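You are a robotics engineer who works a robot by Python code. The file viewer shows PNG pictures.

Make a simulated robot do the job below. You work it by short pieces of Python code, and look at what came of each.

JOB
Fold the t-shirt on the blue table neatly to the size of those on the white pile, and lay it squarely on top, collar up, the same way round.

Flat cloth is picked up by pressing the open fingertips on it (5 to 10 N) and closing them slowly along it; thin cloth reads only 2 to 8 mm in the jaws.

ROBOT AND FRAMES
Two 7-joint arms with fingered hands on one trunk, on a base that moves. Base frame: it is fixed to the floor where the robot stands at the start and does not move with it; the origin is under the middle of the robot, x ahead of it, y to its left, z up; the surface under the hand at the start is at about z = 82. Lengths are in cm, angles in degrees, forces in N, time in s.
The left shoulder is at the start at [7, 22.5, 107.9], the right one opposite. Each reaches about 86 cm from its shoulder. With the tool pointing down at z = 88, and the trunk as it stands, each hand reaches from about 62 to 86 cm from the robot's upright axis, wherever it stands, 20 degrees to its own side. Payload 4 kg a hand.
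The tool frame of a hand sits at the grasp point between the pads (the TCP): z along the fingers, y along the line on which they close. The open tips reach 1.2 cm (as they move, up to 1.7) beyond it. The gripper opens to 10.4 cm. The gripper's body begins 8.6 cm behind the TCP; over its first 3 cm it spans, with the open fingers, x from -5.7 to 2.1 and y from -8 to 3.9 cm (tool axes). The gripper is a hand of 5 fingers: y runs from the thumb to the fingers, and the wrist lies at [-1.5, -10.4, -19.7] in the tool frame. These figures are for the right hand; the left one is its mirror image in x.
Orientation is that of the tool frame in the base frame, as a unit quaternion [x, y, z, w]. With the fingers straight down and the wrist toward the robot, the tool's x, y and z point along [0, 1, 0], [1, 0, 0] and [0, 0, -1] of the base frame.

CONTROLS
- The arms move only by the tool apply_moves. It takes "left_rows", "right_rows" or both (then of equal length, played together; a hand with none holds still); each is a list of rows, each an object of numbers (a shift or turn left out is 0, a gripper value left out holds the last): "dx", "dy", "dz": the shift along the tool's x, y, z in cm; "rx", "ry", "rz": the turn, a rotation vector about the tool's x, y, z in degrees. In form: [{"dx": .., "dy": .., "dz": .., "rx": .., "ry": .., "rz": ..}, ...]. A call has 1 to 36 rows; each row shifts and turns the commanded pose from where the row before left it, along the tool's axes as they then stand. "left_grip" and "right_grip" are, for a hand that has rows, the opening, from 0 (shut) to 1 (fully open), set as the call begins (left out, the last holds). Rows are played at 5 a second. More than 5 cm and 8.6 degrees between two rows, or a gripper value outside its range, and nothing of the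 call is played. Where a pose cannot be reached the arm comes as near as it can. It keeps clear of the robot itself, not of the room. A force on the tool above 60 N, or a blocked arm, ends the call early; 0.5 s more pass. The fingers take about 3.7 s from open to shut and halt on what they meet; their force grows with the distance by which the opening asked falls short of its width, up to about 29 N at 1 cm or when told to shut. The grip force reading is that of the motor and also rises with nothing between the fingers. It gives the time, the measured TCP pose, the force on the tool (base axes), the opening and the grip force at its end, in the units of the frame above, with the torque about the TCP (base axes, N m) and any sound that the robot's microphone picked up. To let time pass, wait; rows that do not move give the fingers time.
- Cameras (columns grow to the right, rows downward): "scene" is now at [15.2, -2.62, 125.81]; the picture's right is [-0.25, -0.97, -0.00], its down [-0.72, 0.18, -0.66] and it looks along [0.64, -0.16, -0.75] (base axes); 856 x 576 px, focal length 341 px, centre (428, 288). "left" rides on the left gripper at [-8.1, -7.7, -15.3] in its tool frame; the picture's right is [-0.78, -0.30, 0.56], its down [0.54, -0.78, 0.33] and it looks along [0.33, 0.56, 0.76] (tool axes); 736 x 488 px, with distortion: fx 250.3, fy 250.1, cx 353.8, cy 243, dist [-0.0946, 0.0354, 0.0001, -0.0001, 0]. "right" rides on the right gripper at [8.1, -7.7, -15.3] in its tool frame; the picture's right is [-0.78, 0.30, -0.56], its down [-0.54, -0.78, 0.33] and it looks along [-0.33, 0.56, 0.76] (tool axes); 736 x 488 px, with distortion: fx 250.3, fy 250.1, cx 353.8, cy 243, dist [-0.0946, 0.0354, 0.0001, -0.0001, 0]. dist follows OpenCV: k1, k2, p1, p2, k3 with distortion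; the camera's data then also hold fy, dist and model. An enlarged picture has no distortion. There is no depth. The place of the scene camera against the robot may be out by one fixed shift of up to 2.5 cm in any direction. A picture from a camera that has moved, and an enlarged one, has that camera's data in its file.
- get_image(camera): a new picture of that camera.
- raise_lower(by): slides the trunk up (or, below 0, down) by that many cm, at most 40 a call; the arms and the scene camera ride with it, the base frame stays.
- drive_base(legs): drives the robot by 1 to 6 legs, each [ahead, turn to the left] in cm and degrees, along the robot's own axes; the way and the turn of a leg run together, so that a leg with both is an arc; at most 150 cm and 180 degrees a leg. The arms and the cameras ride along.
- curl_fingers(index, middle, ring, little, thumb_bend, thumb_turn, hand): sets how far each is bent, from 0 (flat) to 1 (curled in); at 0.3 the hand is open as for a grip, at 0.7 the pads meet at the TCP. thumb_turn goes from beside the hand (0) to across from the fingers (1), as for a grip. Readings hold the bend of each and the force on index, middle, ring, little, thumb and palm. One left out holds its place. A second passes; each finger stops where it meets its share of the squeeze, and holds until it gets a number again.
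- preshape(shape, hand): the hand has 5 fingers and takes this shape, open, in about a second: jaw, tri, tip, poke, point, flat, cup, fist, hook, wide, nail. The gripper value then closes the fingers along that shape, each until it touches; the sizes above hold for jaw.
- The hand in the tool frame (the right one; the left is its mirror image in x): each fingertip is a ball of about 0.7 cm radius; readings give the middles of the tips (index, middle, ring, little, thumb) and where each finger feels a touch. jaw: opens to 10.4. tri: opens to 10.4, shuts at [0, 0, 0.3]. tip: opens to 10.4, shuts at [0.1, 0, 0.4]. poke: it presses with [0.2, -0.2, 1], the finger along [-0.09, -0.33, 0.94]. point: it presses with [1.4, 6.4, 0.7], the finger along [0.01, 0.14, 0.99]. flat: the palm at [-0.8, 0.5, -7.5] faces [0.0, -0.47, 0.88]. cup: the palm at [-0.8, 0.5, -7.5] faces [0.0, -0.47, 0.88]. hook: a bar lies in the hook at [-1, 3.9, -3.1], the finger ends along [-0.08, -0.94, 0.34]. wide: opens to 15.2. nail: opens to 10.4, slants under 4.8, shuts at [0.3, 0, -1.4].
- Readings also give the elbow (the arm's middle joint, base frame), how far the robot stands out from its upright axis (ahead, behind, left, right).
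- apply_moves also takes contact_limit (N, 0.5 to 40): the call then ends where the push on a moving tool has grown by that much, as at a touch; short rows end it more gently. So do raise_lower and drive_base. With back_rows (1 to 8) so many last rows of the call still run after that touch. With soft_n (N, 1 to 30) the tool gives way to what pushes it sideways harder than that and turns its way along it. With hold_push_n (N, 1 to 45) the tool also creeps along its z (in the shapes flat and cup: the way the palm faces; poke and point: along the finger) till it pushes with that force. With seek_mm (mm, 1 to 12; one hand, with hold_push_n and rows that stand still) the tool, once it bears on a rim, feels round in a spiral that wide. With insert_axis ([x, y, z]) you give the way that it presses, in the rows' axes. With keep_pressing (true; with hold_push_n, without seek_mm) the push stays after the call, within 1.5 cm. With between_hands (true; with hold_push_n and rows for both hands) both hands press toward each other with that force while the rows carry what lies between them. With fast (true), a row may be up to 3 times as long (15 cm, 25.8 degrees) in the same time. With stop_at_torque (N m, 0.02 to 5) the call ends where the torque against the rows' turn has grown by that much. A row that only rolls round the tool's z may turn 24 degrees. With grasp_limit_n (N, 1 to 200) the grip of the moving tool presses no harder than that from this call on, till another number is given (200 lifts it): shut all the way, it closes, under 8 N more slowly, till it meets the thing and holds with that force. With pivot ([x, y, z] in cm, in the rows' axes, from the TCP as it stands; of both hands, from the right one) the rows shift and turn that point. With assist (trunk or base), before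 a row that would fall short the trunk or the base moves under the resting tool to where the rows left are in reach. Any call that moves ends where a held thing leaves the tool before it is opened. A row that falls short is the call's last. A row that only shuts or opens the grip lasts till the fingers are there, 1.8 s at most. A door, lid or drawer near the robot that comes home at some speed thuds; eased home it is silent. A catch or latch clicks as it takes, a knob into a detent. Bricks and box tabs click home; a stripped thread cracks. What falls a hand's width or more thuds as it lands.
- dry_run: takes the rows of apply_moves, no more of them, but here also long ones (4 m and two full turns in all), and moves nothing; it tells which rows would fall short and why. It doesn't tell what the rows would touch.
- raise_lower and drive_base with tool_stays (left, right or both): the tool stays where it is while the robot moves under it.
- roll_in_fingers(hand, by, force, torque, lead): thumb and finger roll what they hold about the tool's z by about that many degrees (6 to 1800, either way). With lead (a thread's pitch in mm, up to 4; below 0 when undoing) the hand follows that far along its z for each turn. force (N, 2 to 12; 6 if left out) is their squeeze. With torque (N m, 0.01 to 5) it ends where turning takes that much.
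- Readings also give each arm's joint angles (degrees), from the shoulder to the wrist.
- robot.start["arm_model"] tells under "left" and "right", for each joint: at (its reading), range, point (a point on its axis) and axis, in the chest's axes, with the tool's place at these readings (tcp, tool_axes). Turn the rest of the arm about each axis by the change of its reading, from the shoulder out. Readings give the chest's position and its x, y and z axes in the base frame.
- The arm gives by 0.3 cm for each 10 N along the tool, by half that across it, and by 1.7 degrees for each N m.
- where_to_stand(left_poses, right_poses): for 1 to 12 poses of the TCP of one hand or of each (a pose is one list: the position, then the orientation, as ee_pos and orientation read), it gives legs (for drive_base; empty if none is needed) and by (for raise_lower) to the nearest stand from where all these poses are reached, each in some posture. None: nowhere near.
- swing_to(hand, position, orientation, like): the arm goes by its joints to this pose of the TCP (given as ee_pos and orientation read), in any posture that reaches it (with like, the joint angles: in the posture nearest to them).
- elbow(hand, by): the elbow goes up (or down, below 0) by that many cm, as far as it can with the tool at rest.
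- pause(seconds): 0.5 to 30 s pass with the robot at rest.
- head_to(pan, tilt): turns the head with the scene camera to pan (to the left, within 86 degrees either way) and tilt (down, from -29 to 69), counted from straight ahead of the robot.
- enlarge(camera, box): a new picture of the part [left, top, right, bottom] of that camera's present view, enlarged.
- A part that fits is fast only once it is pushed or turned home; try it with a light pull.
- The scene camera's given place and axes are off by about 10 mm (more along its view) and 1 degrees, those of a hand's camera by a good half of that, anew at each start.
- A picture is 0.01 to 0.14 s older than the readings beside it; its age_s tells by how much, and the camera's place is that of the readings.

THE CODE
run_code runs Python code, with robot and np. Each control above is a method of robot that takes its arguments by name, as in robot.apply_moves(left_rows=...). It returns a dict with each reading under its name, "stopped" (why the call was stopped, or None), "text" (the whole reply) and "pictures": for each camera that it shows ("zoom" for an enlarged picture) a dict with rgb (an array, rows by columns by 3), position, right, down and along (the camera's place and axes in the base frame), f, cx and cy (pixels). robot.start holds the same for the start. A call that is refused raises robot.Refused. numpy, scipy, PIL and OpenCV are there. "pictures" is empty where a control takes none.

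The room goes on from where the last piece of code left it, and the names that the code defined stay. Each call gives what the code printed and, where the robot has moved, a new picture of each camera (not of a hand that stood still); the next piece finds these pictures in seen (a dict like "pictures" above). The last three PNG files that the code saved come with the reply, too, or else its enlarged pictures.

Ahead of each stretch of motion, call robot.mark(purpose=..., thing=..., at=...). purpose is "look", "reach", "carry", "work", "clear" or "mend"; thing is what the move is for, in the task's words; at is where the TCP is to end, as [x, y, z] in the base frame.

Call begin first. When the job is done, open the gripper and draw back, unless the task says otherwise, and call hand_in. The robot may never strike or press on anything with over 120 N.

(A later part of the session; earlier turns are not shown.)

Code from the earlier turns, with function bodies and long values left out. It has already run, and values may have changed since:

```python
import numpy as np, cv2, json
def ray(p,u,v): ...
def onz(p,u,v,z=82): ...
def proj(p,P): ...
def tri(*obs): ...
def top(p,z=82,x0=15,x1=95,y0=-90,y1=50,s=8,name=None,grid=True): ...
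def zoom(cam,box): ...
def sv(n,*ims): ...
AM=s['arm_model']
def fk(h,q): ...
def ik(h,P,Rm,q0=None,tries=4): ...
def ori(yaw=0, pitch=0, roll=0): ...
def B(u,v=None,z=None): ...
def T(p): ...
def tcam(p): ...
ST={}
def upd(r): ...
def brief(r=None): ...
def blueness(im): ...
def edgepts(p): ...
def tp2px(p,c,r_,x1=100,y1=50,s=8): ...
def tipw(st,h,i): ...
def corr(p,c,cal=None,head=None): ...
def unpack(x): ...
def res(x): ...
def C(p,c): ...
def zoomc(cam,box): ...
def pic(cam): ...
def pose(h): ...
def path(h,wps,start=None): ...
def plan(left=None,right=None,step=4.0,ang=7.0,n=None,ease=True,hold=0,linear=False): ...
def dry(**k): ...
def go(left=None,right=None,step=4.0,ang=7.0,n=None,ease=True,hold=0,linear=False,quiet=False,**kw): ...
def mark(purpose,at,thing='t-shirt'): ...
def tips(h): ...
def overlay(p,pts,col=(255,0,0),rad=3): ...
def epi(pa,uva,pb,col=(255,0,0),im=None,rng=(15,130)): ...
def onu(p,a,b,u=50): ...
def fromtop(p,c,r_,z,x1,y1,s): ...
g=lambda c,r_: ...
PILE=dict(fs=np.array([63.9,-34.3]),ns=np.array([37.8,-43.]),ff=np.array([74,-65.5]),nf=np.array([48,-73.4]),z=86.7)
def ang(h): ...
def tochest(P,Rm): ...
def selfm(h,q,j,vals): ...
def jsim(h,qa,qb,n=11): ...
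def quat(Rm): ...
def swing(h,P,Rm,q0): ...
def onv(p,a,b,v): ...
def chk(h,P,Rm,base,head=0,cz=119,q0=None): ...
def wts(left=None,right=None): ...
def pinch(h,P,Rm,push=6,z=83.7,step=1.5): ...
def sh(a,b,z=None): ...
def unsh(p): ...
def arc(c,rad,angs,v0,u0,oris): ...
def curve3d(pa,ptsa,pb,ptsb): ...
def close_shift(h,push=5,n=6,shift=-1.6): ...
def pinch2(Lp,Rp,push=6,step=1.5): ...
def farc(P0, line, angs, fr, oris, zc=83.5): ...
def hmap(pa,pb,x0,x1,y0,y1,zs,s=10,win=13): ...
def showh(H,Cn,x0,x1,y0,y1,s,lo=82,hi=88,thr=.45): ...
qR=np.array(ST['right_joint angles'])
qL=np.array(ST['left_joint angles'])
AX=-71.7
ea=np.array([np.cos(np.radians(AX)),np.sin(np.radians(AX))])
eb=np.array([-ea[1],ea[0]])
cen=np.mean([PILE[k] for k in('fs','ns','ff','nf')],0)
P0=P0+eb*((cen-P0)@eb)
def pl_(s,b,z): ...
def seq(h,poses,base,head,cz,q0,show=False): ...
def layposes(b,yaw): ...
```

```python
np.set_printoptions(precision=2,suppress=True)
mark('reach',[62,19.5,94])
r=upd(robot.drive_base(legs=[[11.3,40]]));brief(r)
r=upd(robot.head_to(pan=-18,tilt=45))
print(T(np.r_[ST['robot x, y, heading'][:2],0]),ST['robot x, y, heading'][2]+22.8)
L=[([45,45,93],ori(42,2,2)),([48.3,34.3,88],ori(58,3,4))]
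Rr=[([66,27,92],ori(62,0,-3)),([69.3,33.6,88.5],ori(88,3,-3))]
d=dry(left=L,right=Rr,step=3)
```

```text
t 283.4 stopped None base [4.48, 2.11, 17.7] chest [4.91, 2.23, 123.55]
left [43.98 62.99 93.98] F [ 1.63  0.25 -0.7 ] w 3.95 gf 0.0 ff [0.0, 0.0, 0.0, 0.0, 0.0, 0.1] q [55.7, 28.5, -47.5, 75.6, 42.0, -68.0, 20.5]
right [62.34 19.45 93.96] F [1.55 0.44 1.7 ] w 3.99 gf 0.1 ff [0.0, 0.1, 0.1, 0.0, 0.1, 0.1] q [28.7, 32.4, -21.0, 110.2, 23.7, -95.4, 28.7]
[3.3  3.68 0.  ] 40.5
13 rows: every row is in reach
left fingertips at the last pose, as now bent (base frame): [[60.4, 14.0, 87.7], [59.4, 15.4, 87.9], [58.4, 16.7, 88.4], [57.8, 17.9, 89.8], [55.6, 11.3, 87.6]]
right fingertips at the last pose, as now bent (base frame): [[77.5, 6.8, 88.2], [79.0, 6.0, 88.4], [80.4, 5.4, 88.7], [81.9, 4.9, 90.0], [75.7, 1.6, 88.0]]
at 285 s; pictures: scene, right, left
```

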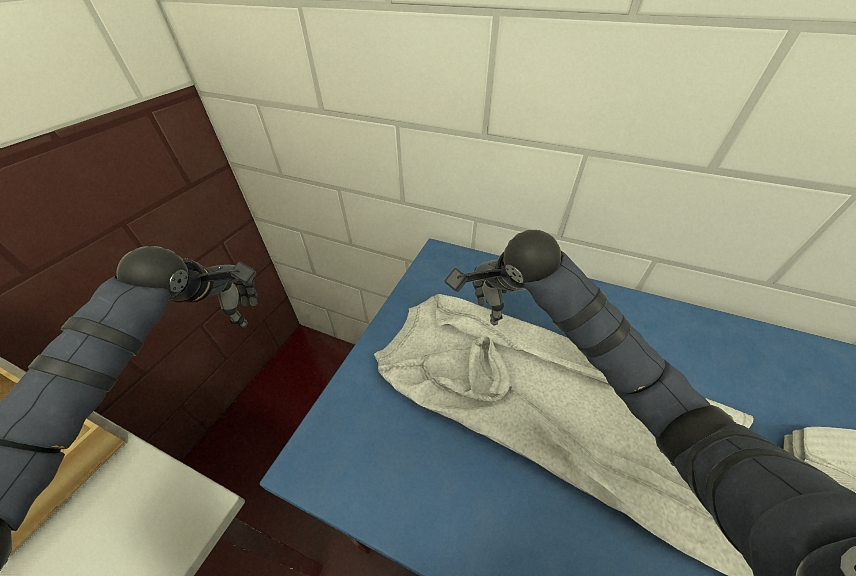

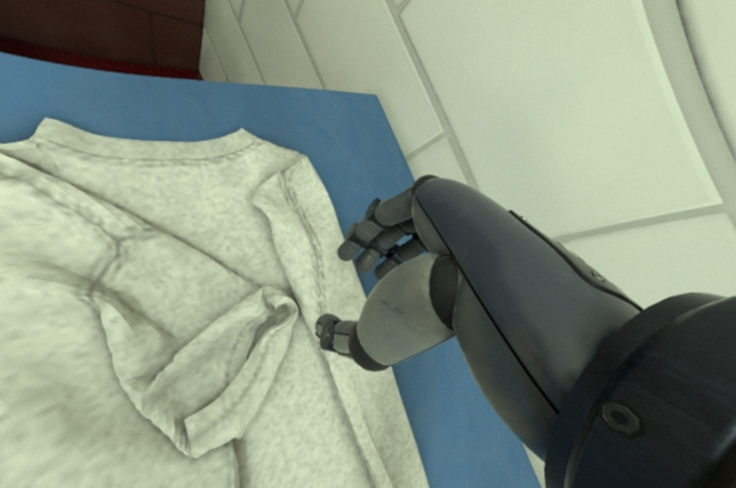

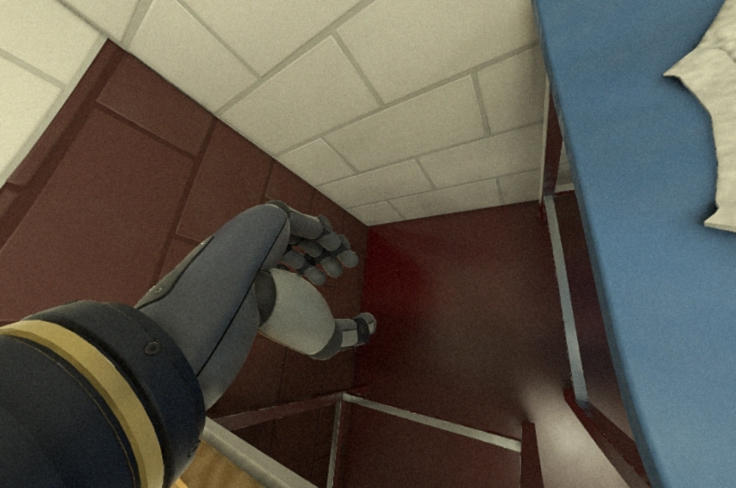

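```python
ps=zoomc('scene',[350,270,560,420]);pr=zoomc('right',[0,80,380,340])
H,Cn=hmap(ps,pr,42,76,20,44,np.arange(82,88,.15),s=20,win=18)
sv('a.png',showh(H,Cn,42,76,20,44,20),top(pr,83.8,x0=42,x1=76,y0=20,y1=44,s=20),top(ps,83.8,x0=42,x1=76,y0=20,y1=44,s=20));print(pr['position'],ps['position'])
sv('b.png',ps['rgb'],pr['rgb'])
```

```text
[ 53.23  22.23 108.12] [ 17.84  12.48 144.04]
at 285 s; pictures: a.png, b.png
```

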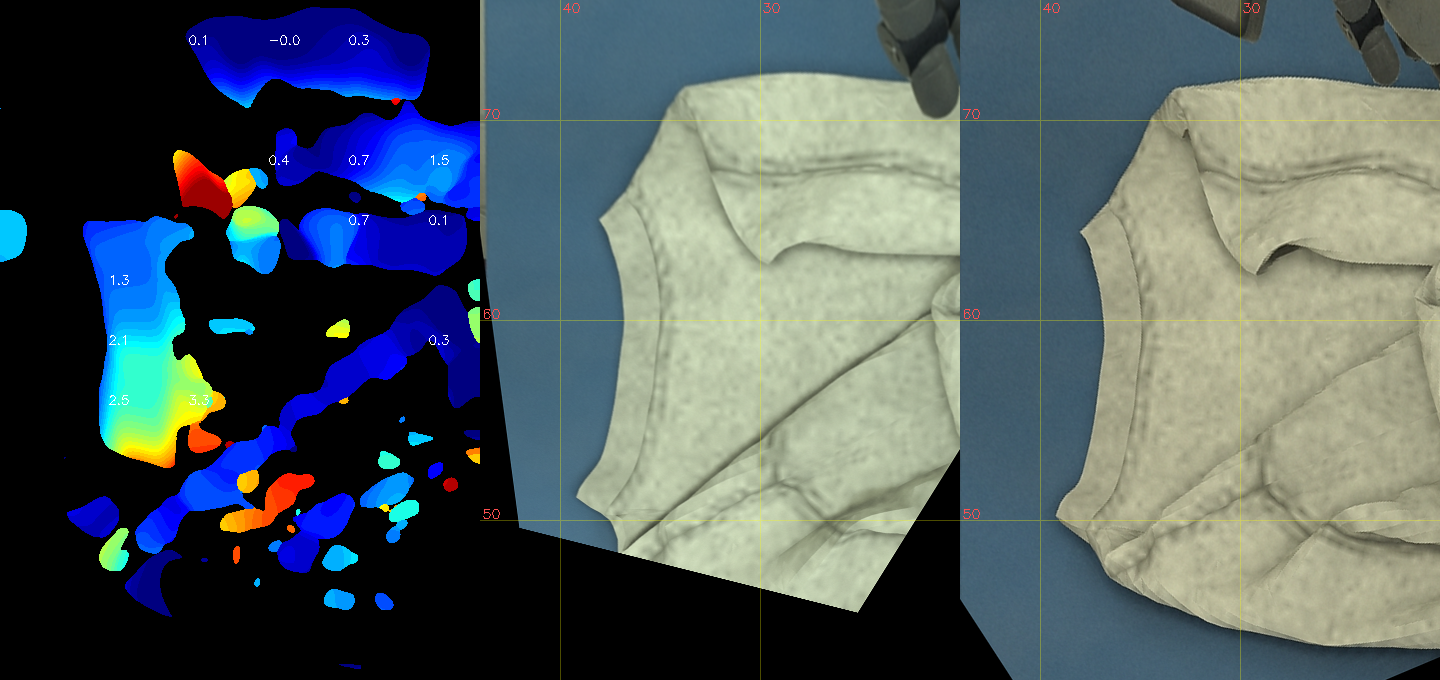

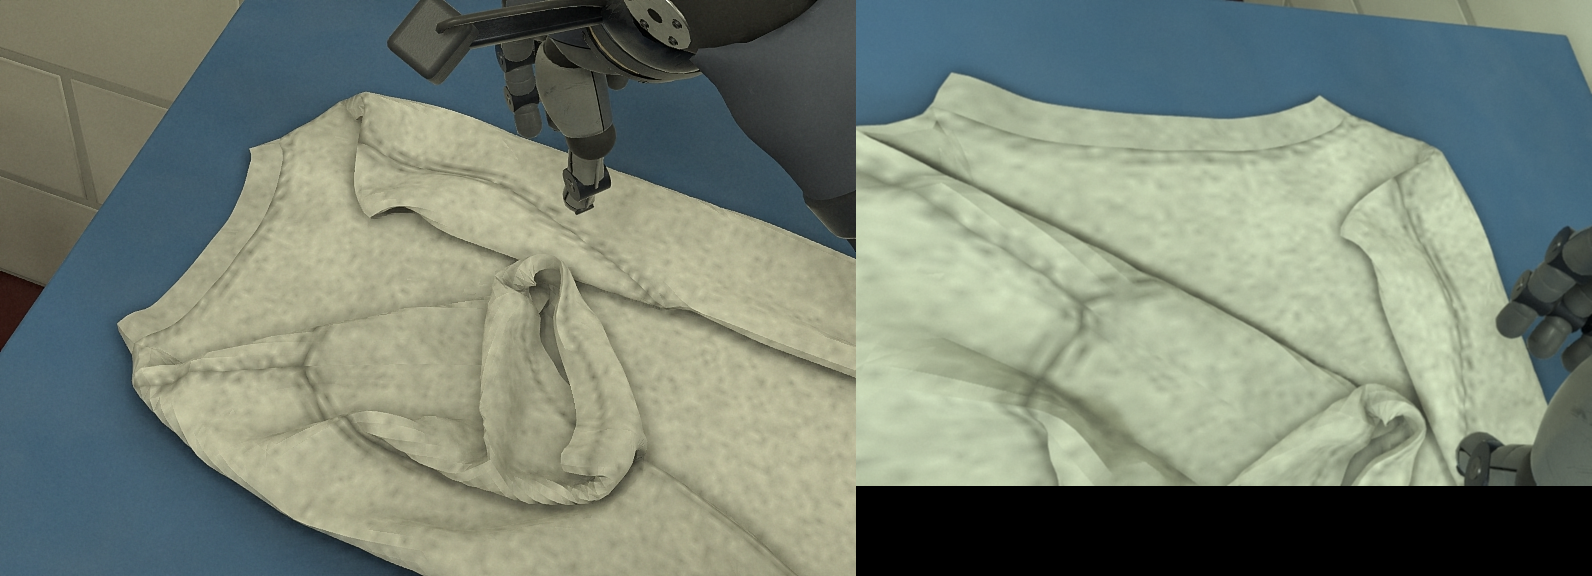

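```python
oL=ori(64,3,2);oR=ori(90,3,-1)
L=[([45.5,46,92.5],ori(46,2,2)),([48.1,34.8,87.2],oL)]
Rr=[([66,27,92],ori(64,0,-2)),([68.8,33.1,87.8],oR)]
d=dry(left=L,right=Rr,step=3)
if d['text'].startswith('every'):
    mark('reach',[68.8,33.1,83.6])
    go(left=L,right=Rr,step=3.5,left_grip=0.38,right_grip=0.44)
    print(tips('left'),tips('right'),T(ST['left_elbow']),T(ST['right_elbow']))
    pl=pic('left');pr=pic('right')
    sv('a.png',top(pl,83.8,x0=40,x1=76,y0=20,y1=44,s=20),top(pr,83.8,x0=40,x1=76,y0=20,y1=44,s=20))
```

```text
12 rows: every row is in reach
left fingertips at the last pose, as now bent (base frame): [[60.3, 14.8, 87.0], [59.1, 16.0, 87.0], [58.0, 17.3, 87.5], [57.2, 18.4, 88.8], [55.7, 11.6, 86.8]]
right fingertips at the last pose, as now bent (base frame): [[76.7, 6.6, 87.5], [78.3, 5.8, 87.7], [79.8, 5.3, 88.0], [81.3, 4.8, 89.2], [75.2, 1.3, 87.4]]
t 287.5 stopped None base [4.47, 2.11, 17.7] chest [4.89, 2.16, 123.49]
left [48.16 34.78 87.25] F [ 0.96  1.6  -0.6 ] w 3.95 gf 0.0 ff [0.1, 0.0, 0.1, 0.0, 0.1, 0.0] q [45.7, -3.2, -66.4, 81.8, -0.2, -103.2, 82.5]
right [68.78 33.12 87.81] F [ 1.23  3.01 -1.6 ] w 4.6 gf 0.1 ff [0.0, 0.0, 0.0, 0.0, 0.1, 0.0] q [48.3, 21.6, -27.4, 58.4, 60.2, -67.2, -43.4]
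[[49.84 36.96 86.98]
 [48.33 37.7  87.08]
 [46.83 38.41 87.52]
 [45.69 39.16 88.81]
 [46.92 32.31 86.75]] [[68.16 36.15 87.64]
 [69.89 36.13 87.57]
 [71.58 36.07 88.02]
 [73.06 36.21 89.24]
 [68.75 30.   87.36]] [ 14.99  38.41 101.1 ] [ 49.43  -1.46 104.2 ]
at 287 s; pictures: scene, right, left, a.png
```

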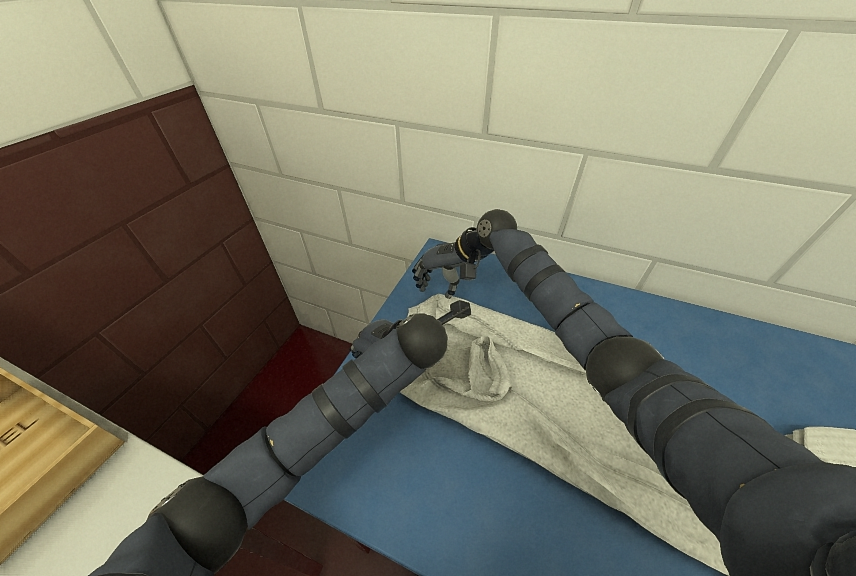

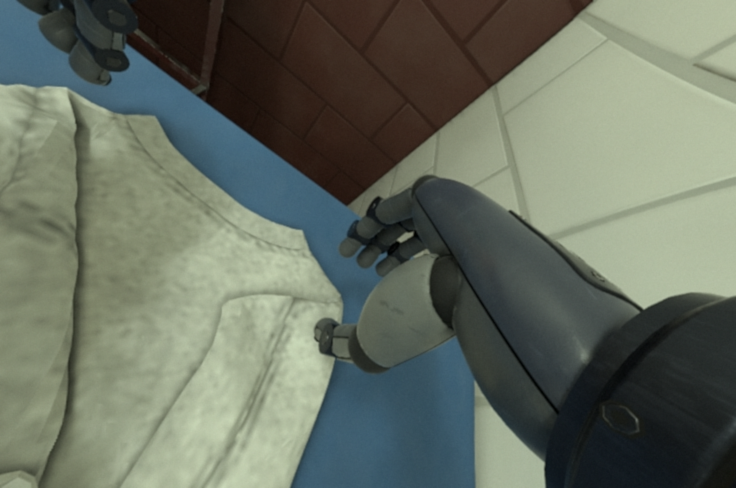

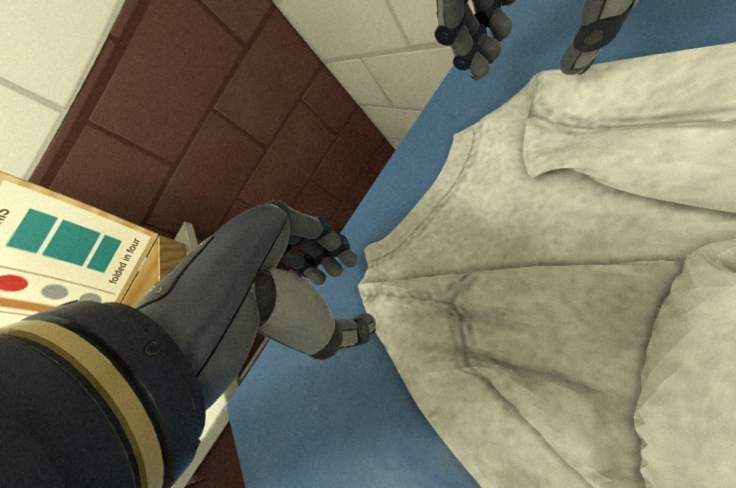

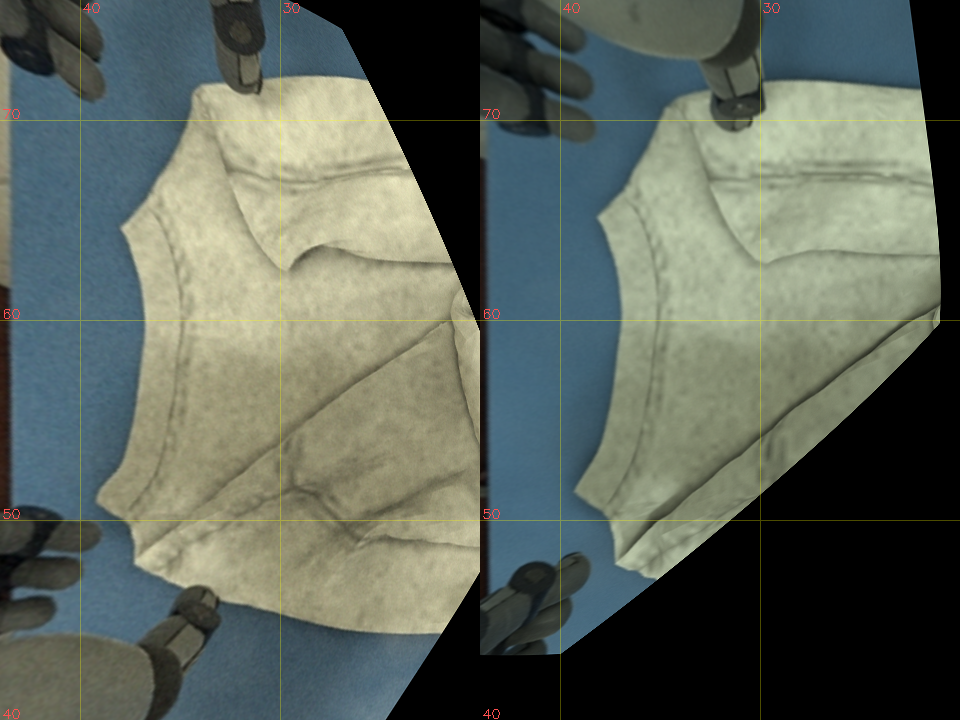

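```python
z=zoomc('left',[0,160,230,320]);sv('b.png',z['rgb'])
H,Cn=hmap(pl,pr,44,76,22,42,np.arange(82,87,.1),s=22,win=14)
sv('a.png',showh(H,Cn,44,76,22,42,22),top(pl,83.5,x0=44,x1=76,y0=22,y1=42,s=22))
```

```text
at 287 s; pictures: b.png, a.png
```

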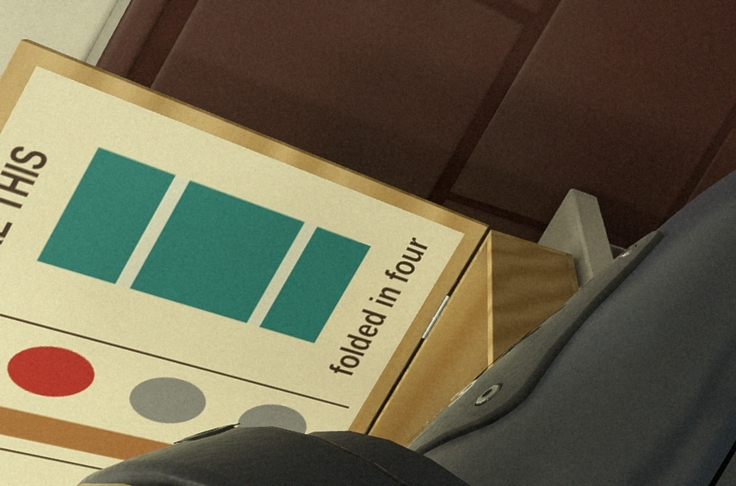

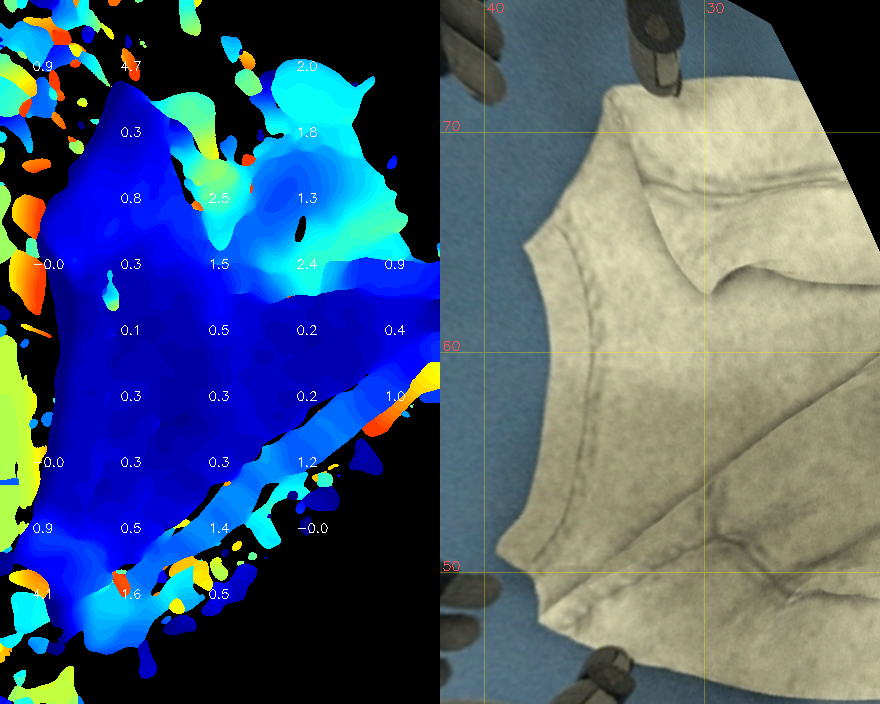

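```python
oL=ori(69,2,2);oR=ori(90,2,-2)
d=dry(left=[([48.0,35.0,83.9],oL)],right=[([68.8,33.3,83.9],oR)],step=1.5)
if d['text'].startswith('every'):
    pinch2(([48.0,35.0,83.9],oL),([68.8,33.3,83.9],oR),push=5.5)
    sv('a.png',zoomc('left',[220,170,520,440])['rgb'],zoomc('right',[200,170,500,440])['rgb'])
```

```text
5 rows: every row is in reach
left fingertips at the last pose, as now bent (base frame): [[60.1, 15.2, 83.5], [58.9, 16.4, 83.6], [57.6, 17.5, 84.0], [56.8, 18.6, 85.4], [55.9, 11.6, 83.5]]
right fingertips at the last pose, as now bent (base frame): [[76.9, 7.0, 83.6], [78.5, 6.3, 83.6], [80.1, 5.7, 84.1], [81.5, 5.3, 85.4], [75.1, 1.2, 83.5]]
pressed [48.03 34.97 83.51] [2.2, -0.1, 2.3] [68.79 33.29 83.62] [2.1, 2.3, 1.5] None
t 293.5 stopped None base [4.47, 2.11, 17.7] chest [4.71, 2.12, 123.61]
left [47.95 34.89 83.5 ] F [2.12 0.89 5.5 ] w 0.0 gf 29.2 ff [0.0, 0.0, 0.1, 0.0, 0.0, 0.1] q [48.3, -2.7, -73.6, 75.5, 6.4, -99.9, 93.8]
right [68.73 33.25 83.32] F [-0.67  2.11  5.6 ] w 0.0 gf 28.5 ff [0.0, 0.0, 0.1, 0.0, 0.0, 0.0] q [47.1, 19.2, -28.2, 51.9, 59.2, -62.0, -48.1]
[[-0.7, 0.42, 0.4], [0.77, 0.48, 0.53], [2.77, -0.11, 0.04], [4.31, 0.09, -1.11], [0.0, -1.11, 0.24]] [[0.7, 0.4, 0.5], [-1.25, 0.02, 0.31], [-2.78, -0.01, -0.02], [-4.32, 0.11, -1.23], [0.11, -0.73, 0.22]]
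at 294 s; pictures: scene, right, left, a.png
```

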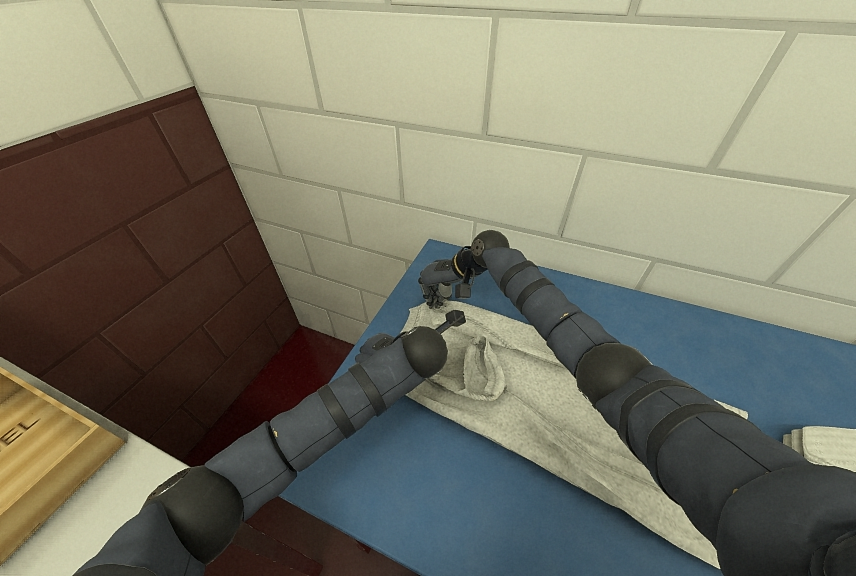

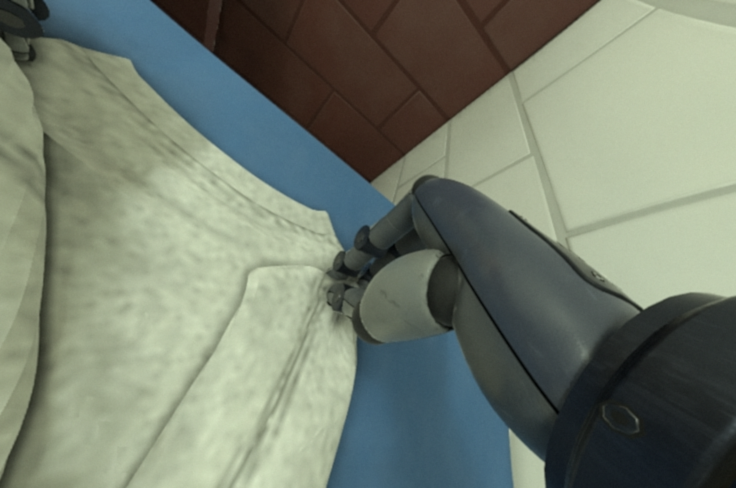

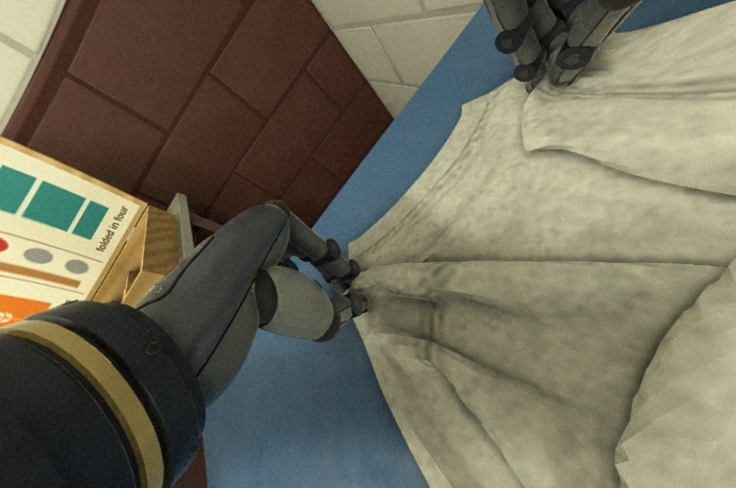

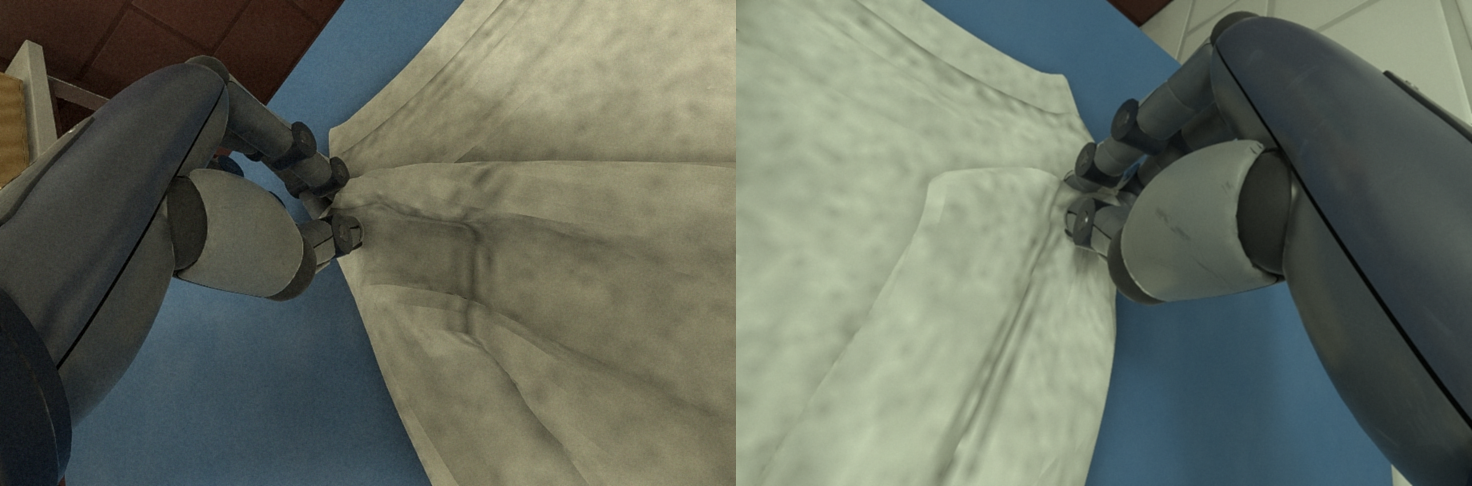

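```python
a=top(pic('scene'),82.8,x0=25,x1=85,y0=-40,y1=50,s=10,name='b.png')
mark('carry',[58.4,34,91])
r=upd(robot.raise_lower(by=7.5));brief(r);print(ST['left_fingertips'],ST['right_fingertips'])
sv('a.png',zoomc('left',[220,30,660,420])['rgb'],zoomc('right',[0,30,500,440])['rgb'])
```

```text
t 295.1 stopped None base [4.47, 2.11, 17.7] chest [4.91, 2.16, 131.05]
left [48.03 34.97 90.59] F [ 1.82 -0.21 -0.8 ] w 0.0 gf 29.3 ff [0.0, 0.0, 0.0, 0.0, 0.1, 0.0] q [48.2, -2.7, -73.8, 75.1, 6.4, -99.6, 93.9]
right [68.84 33.3  90.39] F [ 0.26  1.95 -0.4 ] w 0.0 gf 29.2 ff [0.0, 0.1, 0.0, 0.0, 0.0, 0.0] q [47.0, 19.0, -28.0, 51.5, 59.2, -61.8, -48.4]
[[-0.63, 0.39, 0.47], [0.77, 0.48, 0.53], [2.77, -0.11, 0.04], [4.31, 0.09, -1.11], [0.0, -1.11, 0.24]] [[0.7, 0.4, 0.5], [-1.25, 0.02, 0.31], [-2.78, -0.01, -0.02], [-4.32, 0.11, -1.23], [0.11, -0.73, 0.22]]
at 296 s; pictures: scene, right, left, b.png, a.png
```

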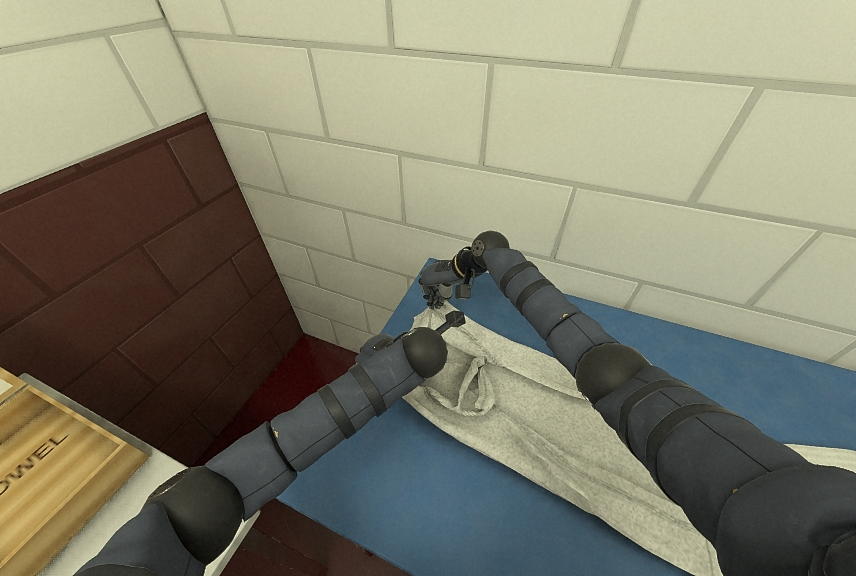

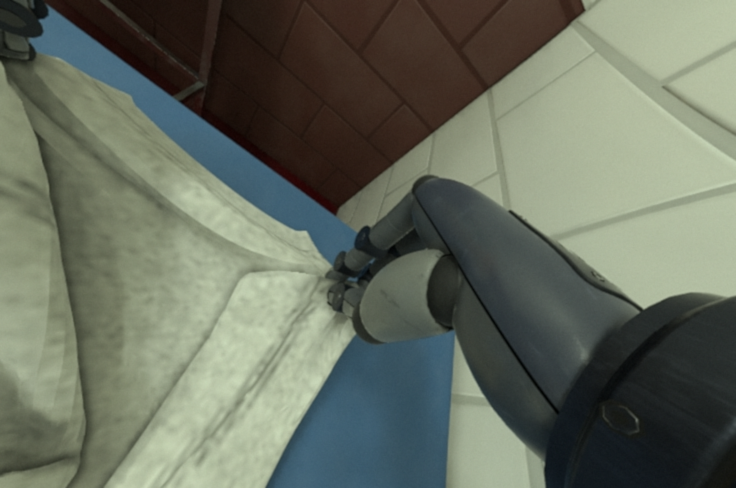

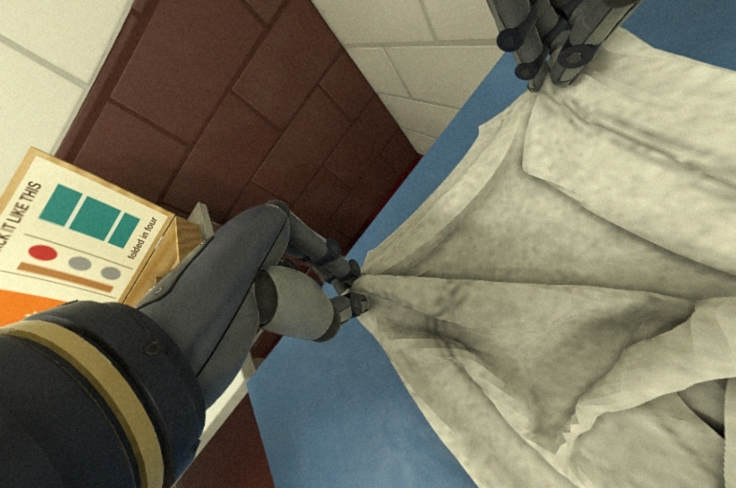

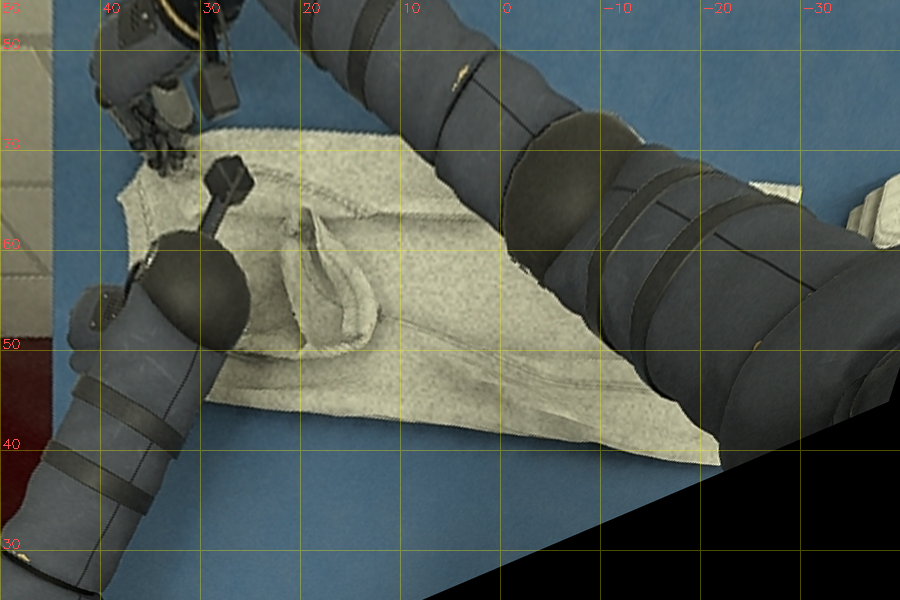

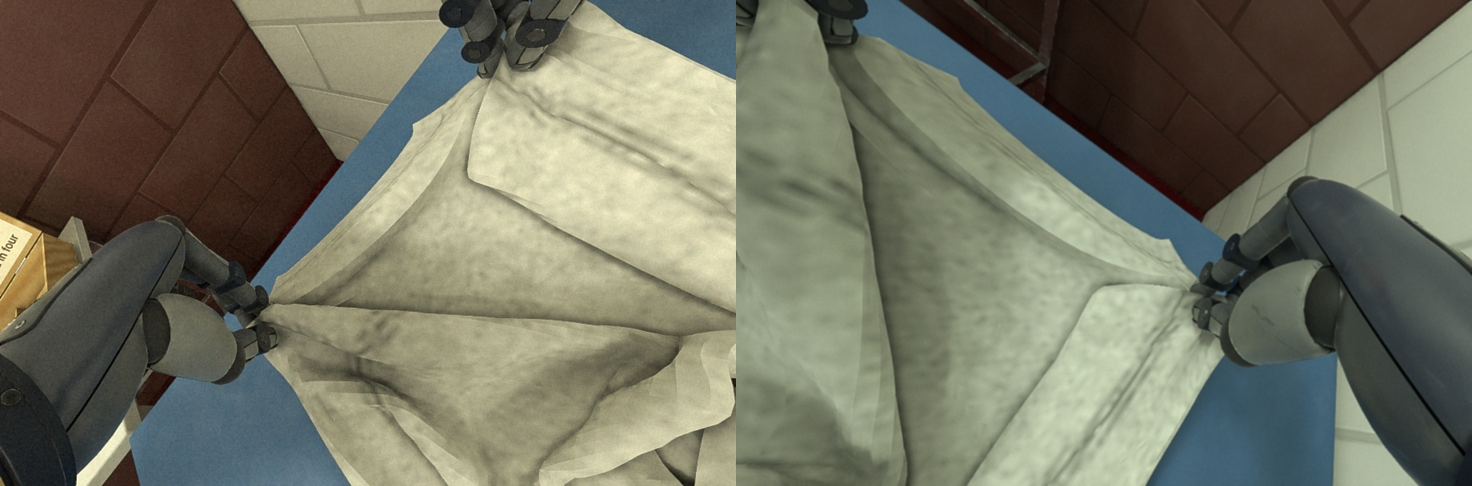

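```python
def gp(mid,psi,z,pitch,w=21.2,dz=0.5,yl=-14,yr=10):
    l=np.array([-np.sin(np.radians(psi)),np.cos(np.radians(psi))]);m=np.array(mid[:2],float)
    return (np.r_[m+l*w/2,z-dz/2],ori(psi+yl,pitch,0)),(np.r_[m-l*w/2,z+dz/2],ori(psi+yr,pitch,0))
W=[gp((58.2,31),84.5,100,12,dz=0.1,yr=6),gp((58,29),81,115,25,yr=7),gp((58,30),72,130,38,yr=8),gp((58,32),60,143,50),gp((57.5,33),48,154.5,58)]
L=[w[0] for w in W];Rr=[w[1] for w in W]
np.set_printoptions(precision=1,suppress=True)
seq('left',L,(3.5,3.8),40.5,131,ST['left_joint angles'],True);seq('right',Rr,(3.5,3.8),40.5,131,ST['right_joint angles'],True)
d=dry(left=L,right=Rr,step=2.6,ang=5)
```

```text
l [ 48.  32. 100.] 0.0 [  64.   -5.  -88.   86.   18. -113.  109.] [ 20.  41. 117.]
    l [ 48.  31. 115.] 0.0 [ 101.  -10. -104.   95.   52. -113.  126.] [ 23.  40. 137.]
    l [ 48.  33. 130.] 0.0 [ 115.   -2.  -97.  102.   46. -113.  111.] [ 19.  42. 145.]
    l [ 49.  37. 143.] 0.0 [ 108.    9.  -77.  106.   22. -106.   81.] [ 16.  48. 142.]
    l [ 50.  40. 154.] 0.0 [105.  13. -60. 101.  18. -88.  61.] [ 14.  50. 140.]
    r [ 69.  30. 100.] 0.0 [ 45.  32. -28.  70.  74. -64. -43.] [ 50.  -8. 112.]
    r [ 68.  27. 115.] 0.0 [ 48.  45. -26.  86.  87. -61. -32.] [ 53. -14. 116.]
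    r [ 68.  27. 130.] 0.0 [ 57.  52. -26.  96.  86. -54. -14.] [ 54. -16. 121.]
    r [ 67.  27. 143.] 0.0 [ 71.  53. -29. 101.  72. -50.   9.] [ 55. -15. 126.]
    r [ 65.  26. 155.] 0.0 [ 86.  47. -32. 103.  51. -60.  28.] [ 56. -12. 131.]
28 rows: every row is in reach
left fingertips at the last pose, as now bent (base frame): [[62.2, 17.2, 154.4], [62.0, 18.7, 154.4], [61.0, 20.6, 154.2], [59.7, 21.8, 155.0], [61.1, 17.7, 153.2]]
right fingertips at the last pose, as now bent (base frame): [[70.2, -0.7, 154.9], [71.0, -2.5, 154.7], [71.7, -3.9, 154.8], [71.7, -5.7, 155.5], [69.8, -1.6, 154.1]]
at 296 s; pictures: scene
```

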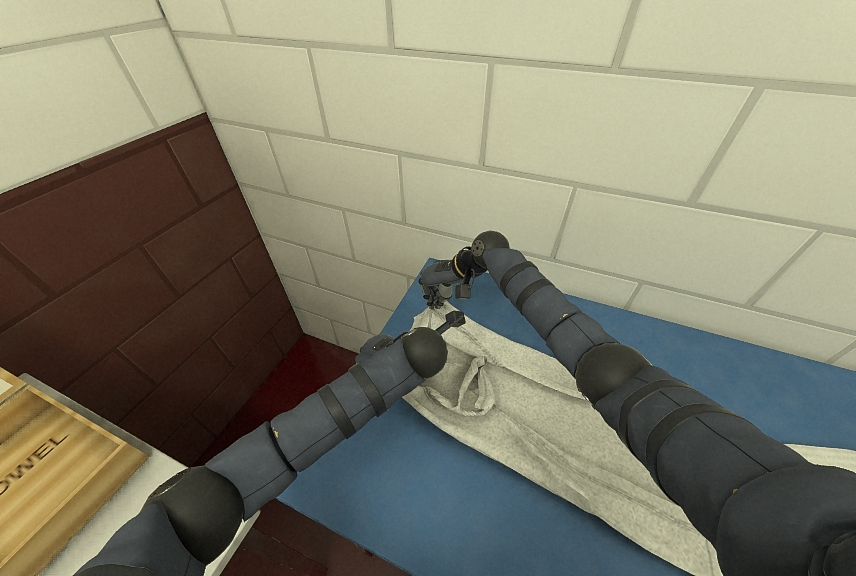

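```python
W=[gp((58.6,34),81,100,12,dz=0.1,yl=-18,yr=6),gp((59,34),74,115,25,yl=-20,yr=8),gp((59,34),65,130,38,yl=-18,yr=9),gp((58.5,34),56,143,50,yl=-16),gp((57.5,33.5),47,154.5,58)]
L=[w[0] for w in W];Rr=[w[1] for w in W]
a=seq('left',L,(3.5,3.8),40.5,131,ST['left_joint angles'],True);b=seq('right',Rr,(3.5,3.8),40.5,131,ST['right_joint angles'],True)
d=dry(left=L,right=Rr,step=2.4,ang=5)
np.set_printoptions(precision=2,suppress=True)
if d['text'].startswith('every'):
    mark('carry',[57.5,33.5,154.5])
    go(left=L,right=Rr,step=2.4,ang=5)
    print(ST['left_fingertips'],ST['right_fingertips'])
```

```text
l [ 48.  36. 100.] 0.0 [  45.   -2.  -65.   90.  -10. -106.   79.] [ 15.  39. 108.]
    l [ 49.  37. 115.] 0.0 [  47.   -7.  -54.  103.  -23. -108.   55.] [ 16.  37. 110.]
    l [ 49.  38. 130.] 0.0 [  61.   -7.  -48.  108.  -20. -107.   44.] [ 20.  40. 116.]
    l [ 50.  40. 143.] 0.0 [ 74.  -5. -41. 107. -12. -99.  38.] [ 21.  43. 123.]
    l [ 50.  41. 154.] 0.0 [ 87.  -2. -36. 101.  -0. -90.  36.] [ 21.  45. 131.]
    r [ 69.  32. 100.] 0.0 [ 47.  29. -30.  68.  70. -62. -38.] [ 50.  -6. 112.]
    r [ 69.  31. 115.] 0.0 [ 51.  40. -29.  85.  77. -58. -23.] [ 53. -11. 116.]
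    r [ 69.  30. 130.] 0.0 [ 60.  48. -29.  96.  73. -53.  -3.] [ 55. -14. 121.]
    r [ 67.  28. 143.] 0.0 [ 71.  50. -30. 102.  62. -52.  16.] [ 56. -14. 126.]
    r [ 65.  26. 155.] 0.0 [ 86.  47. -32. 103.  49. -61.  29.] [ 56. -11. 131.]
30 rows: every row is in reach
left fingertips at the last pose, as now bent (base frame): [[62.5, 17.7, 154.4], [62.3, 19.2, 154.5], [61.4, 21.1, 154.2], [60.1, 22.4, 155.0], [61.5, 18.3, 153.2]]
right fingertips at the last pose, as now bent (base frame): [[70.2, -0.3, 154.9], [71.0, -2.1, 154.6], [71.7, -3.5, 154.8], [71.7, -5.3, 155.5], [69.9, -1.2, 154.1]]
t 302.0 stopped None base [4.47, 2.11, 17.7] chest [4.89, 2.2, 131.04]
left [ 49.88  40.82 154.31] F [ 2.98 -0.38 -2.8 ] w 0.0 gf 29.0 ff [0.1, 0.0, 0.0, 0.0, 0.0, 0.0] q [101.3, 13.0, -55.8, 100.7, 16.9, -86.8, 57.4]
right [ 65.07  26.1  154.74] F [ 0.65  0.27 -2.4 ] w 0.0 gf 29.1 ff [0.0, 0.0, 0.0, 0.0, 0.0, 0.1] q [77.2, 29.3, -10.5, 104.2, 40.1, -75.9, 14.3]
[[-0.7, 0.5, 0.51], [1.12, 0.44, 0.56], [2.77, -0.11, 0.04], [4.31, 0.09, -1.11], [-0.01, -0.83, 0.35]] [[0.7, 0.4, 0.5], [-1.25, 0.02, 0.31], [-2.78, -0.01, -0.02], [-4.32, 0.11, -1.23], [0.07, -0.63, 0.18]]
at 302 s; pictures: scene, right, left
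```

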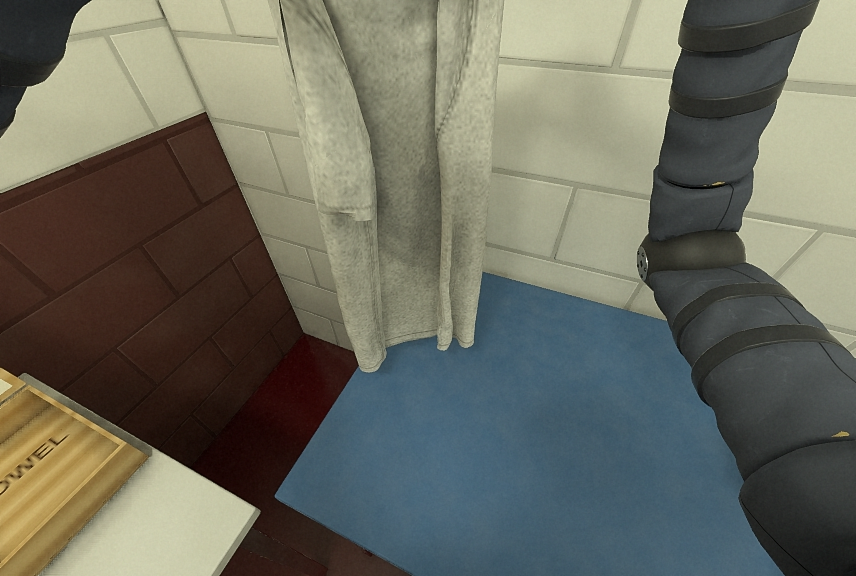

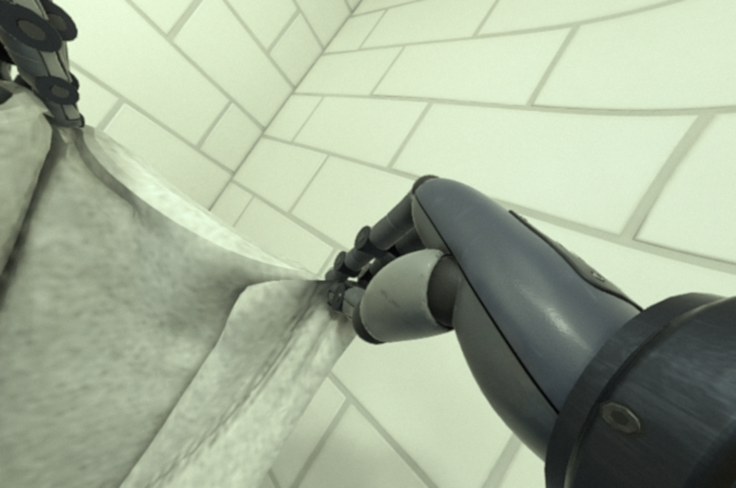

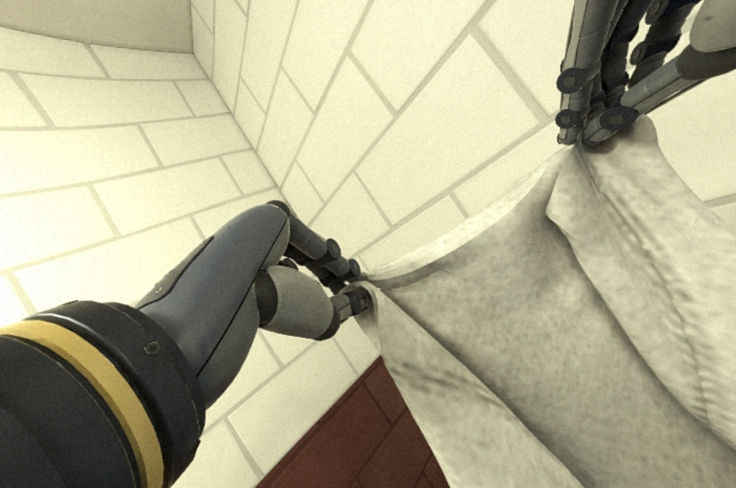

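```python
z=zoomc('scene',[310,240,520,390]);z2=zoomc('scene',[220,0,580,250]);sv('a.png',z['rgb'],z2['rgb'])
def vmap(p,mid,psi,off=0,b0=-20,b1=20,z0=82,z1=160,s=10):
    f=np.array([np.cos(np.radians(psi)),np.sin(np.radians(psi))]);l=np.array([-f[1],f[0]])
    bs=np.arange(b1,b0,-1/s);zs=np.arange(z1,z0,-1/s);Bb,Z=np.meshgrid(bs,zs)
    P=np.c_[np.array(mid[:2])+off*f+Bb.ravel()[:,None]*l,Z.ravel()]
    uv=proj(p,P).astype(np.float32);uv[((P-p['position'])@p['along'])<1]=-10
    im=cv2.remap(p['rgb'],uv[:,0].reshape(Z.shape),uv[:,1].reshape(Z.shape),cv2.INTER_CUBIC);ov=im.copy()
    for zz in range(int(np.ceil(z0/10)*10),int(z1)+1,10):
        r_=int((z1-zz)*s);cv2.line(ov,(0,r_),(im.shape[1],r_),(255,255,0),1)
        for q in(im,ov):cv2.putText(q,str(zz),(2,r_-2),0,0.45,(255,60,60),1)
    for b in range(int(np.ceil(b0/10)*10),int(b1)+1,10):
        c=int((b1-b)*s);cv2.line(ov,(c,0),(c,im.shape[0]),(255,255,0),1)
    return cv2.addWeighted(im,.7,ov,.3,0)
sv('b.png',vmap(pic('scene'),(57.5,33.5),47),vmap(pic('left'),(57.5,33.5),47),vmap(pic('right'),(57.5,33.5),47))
```

```text
at 304 s; pictures: a.png, b.png
```

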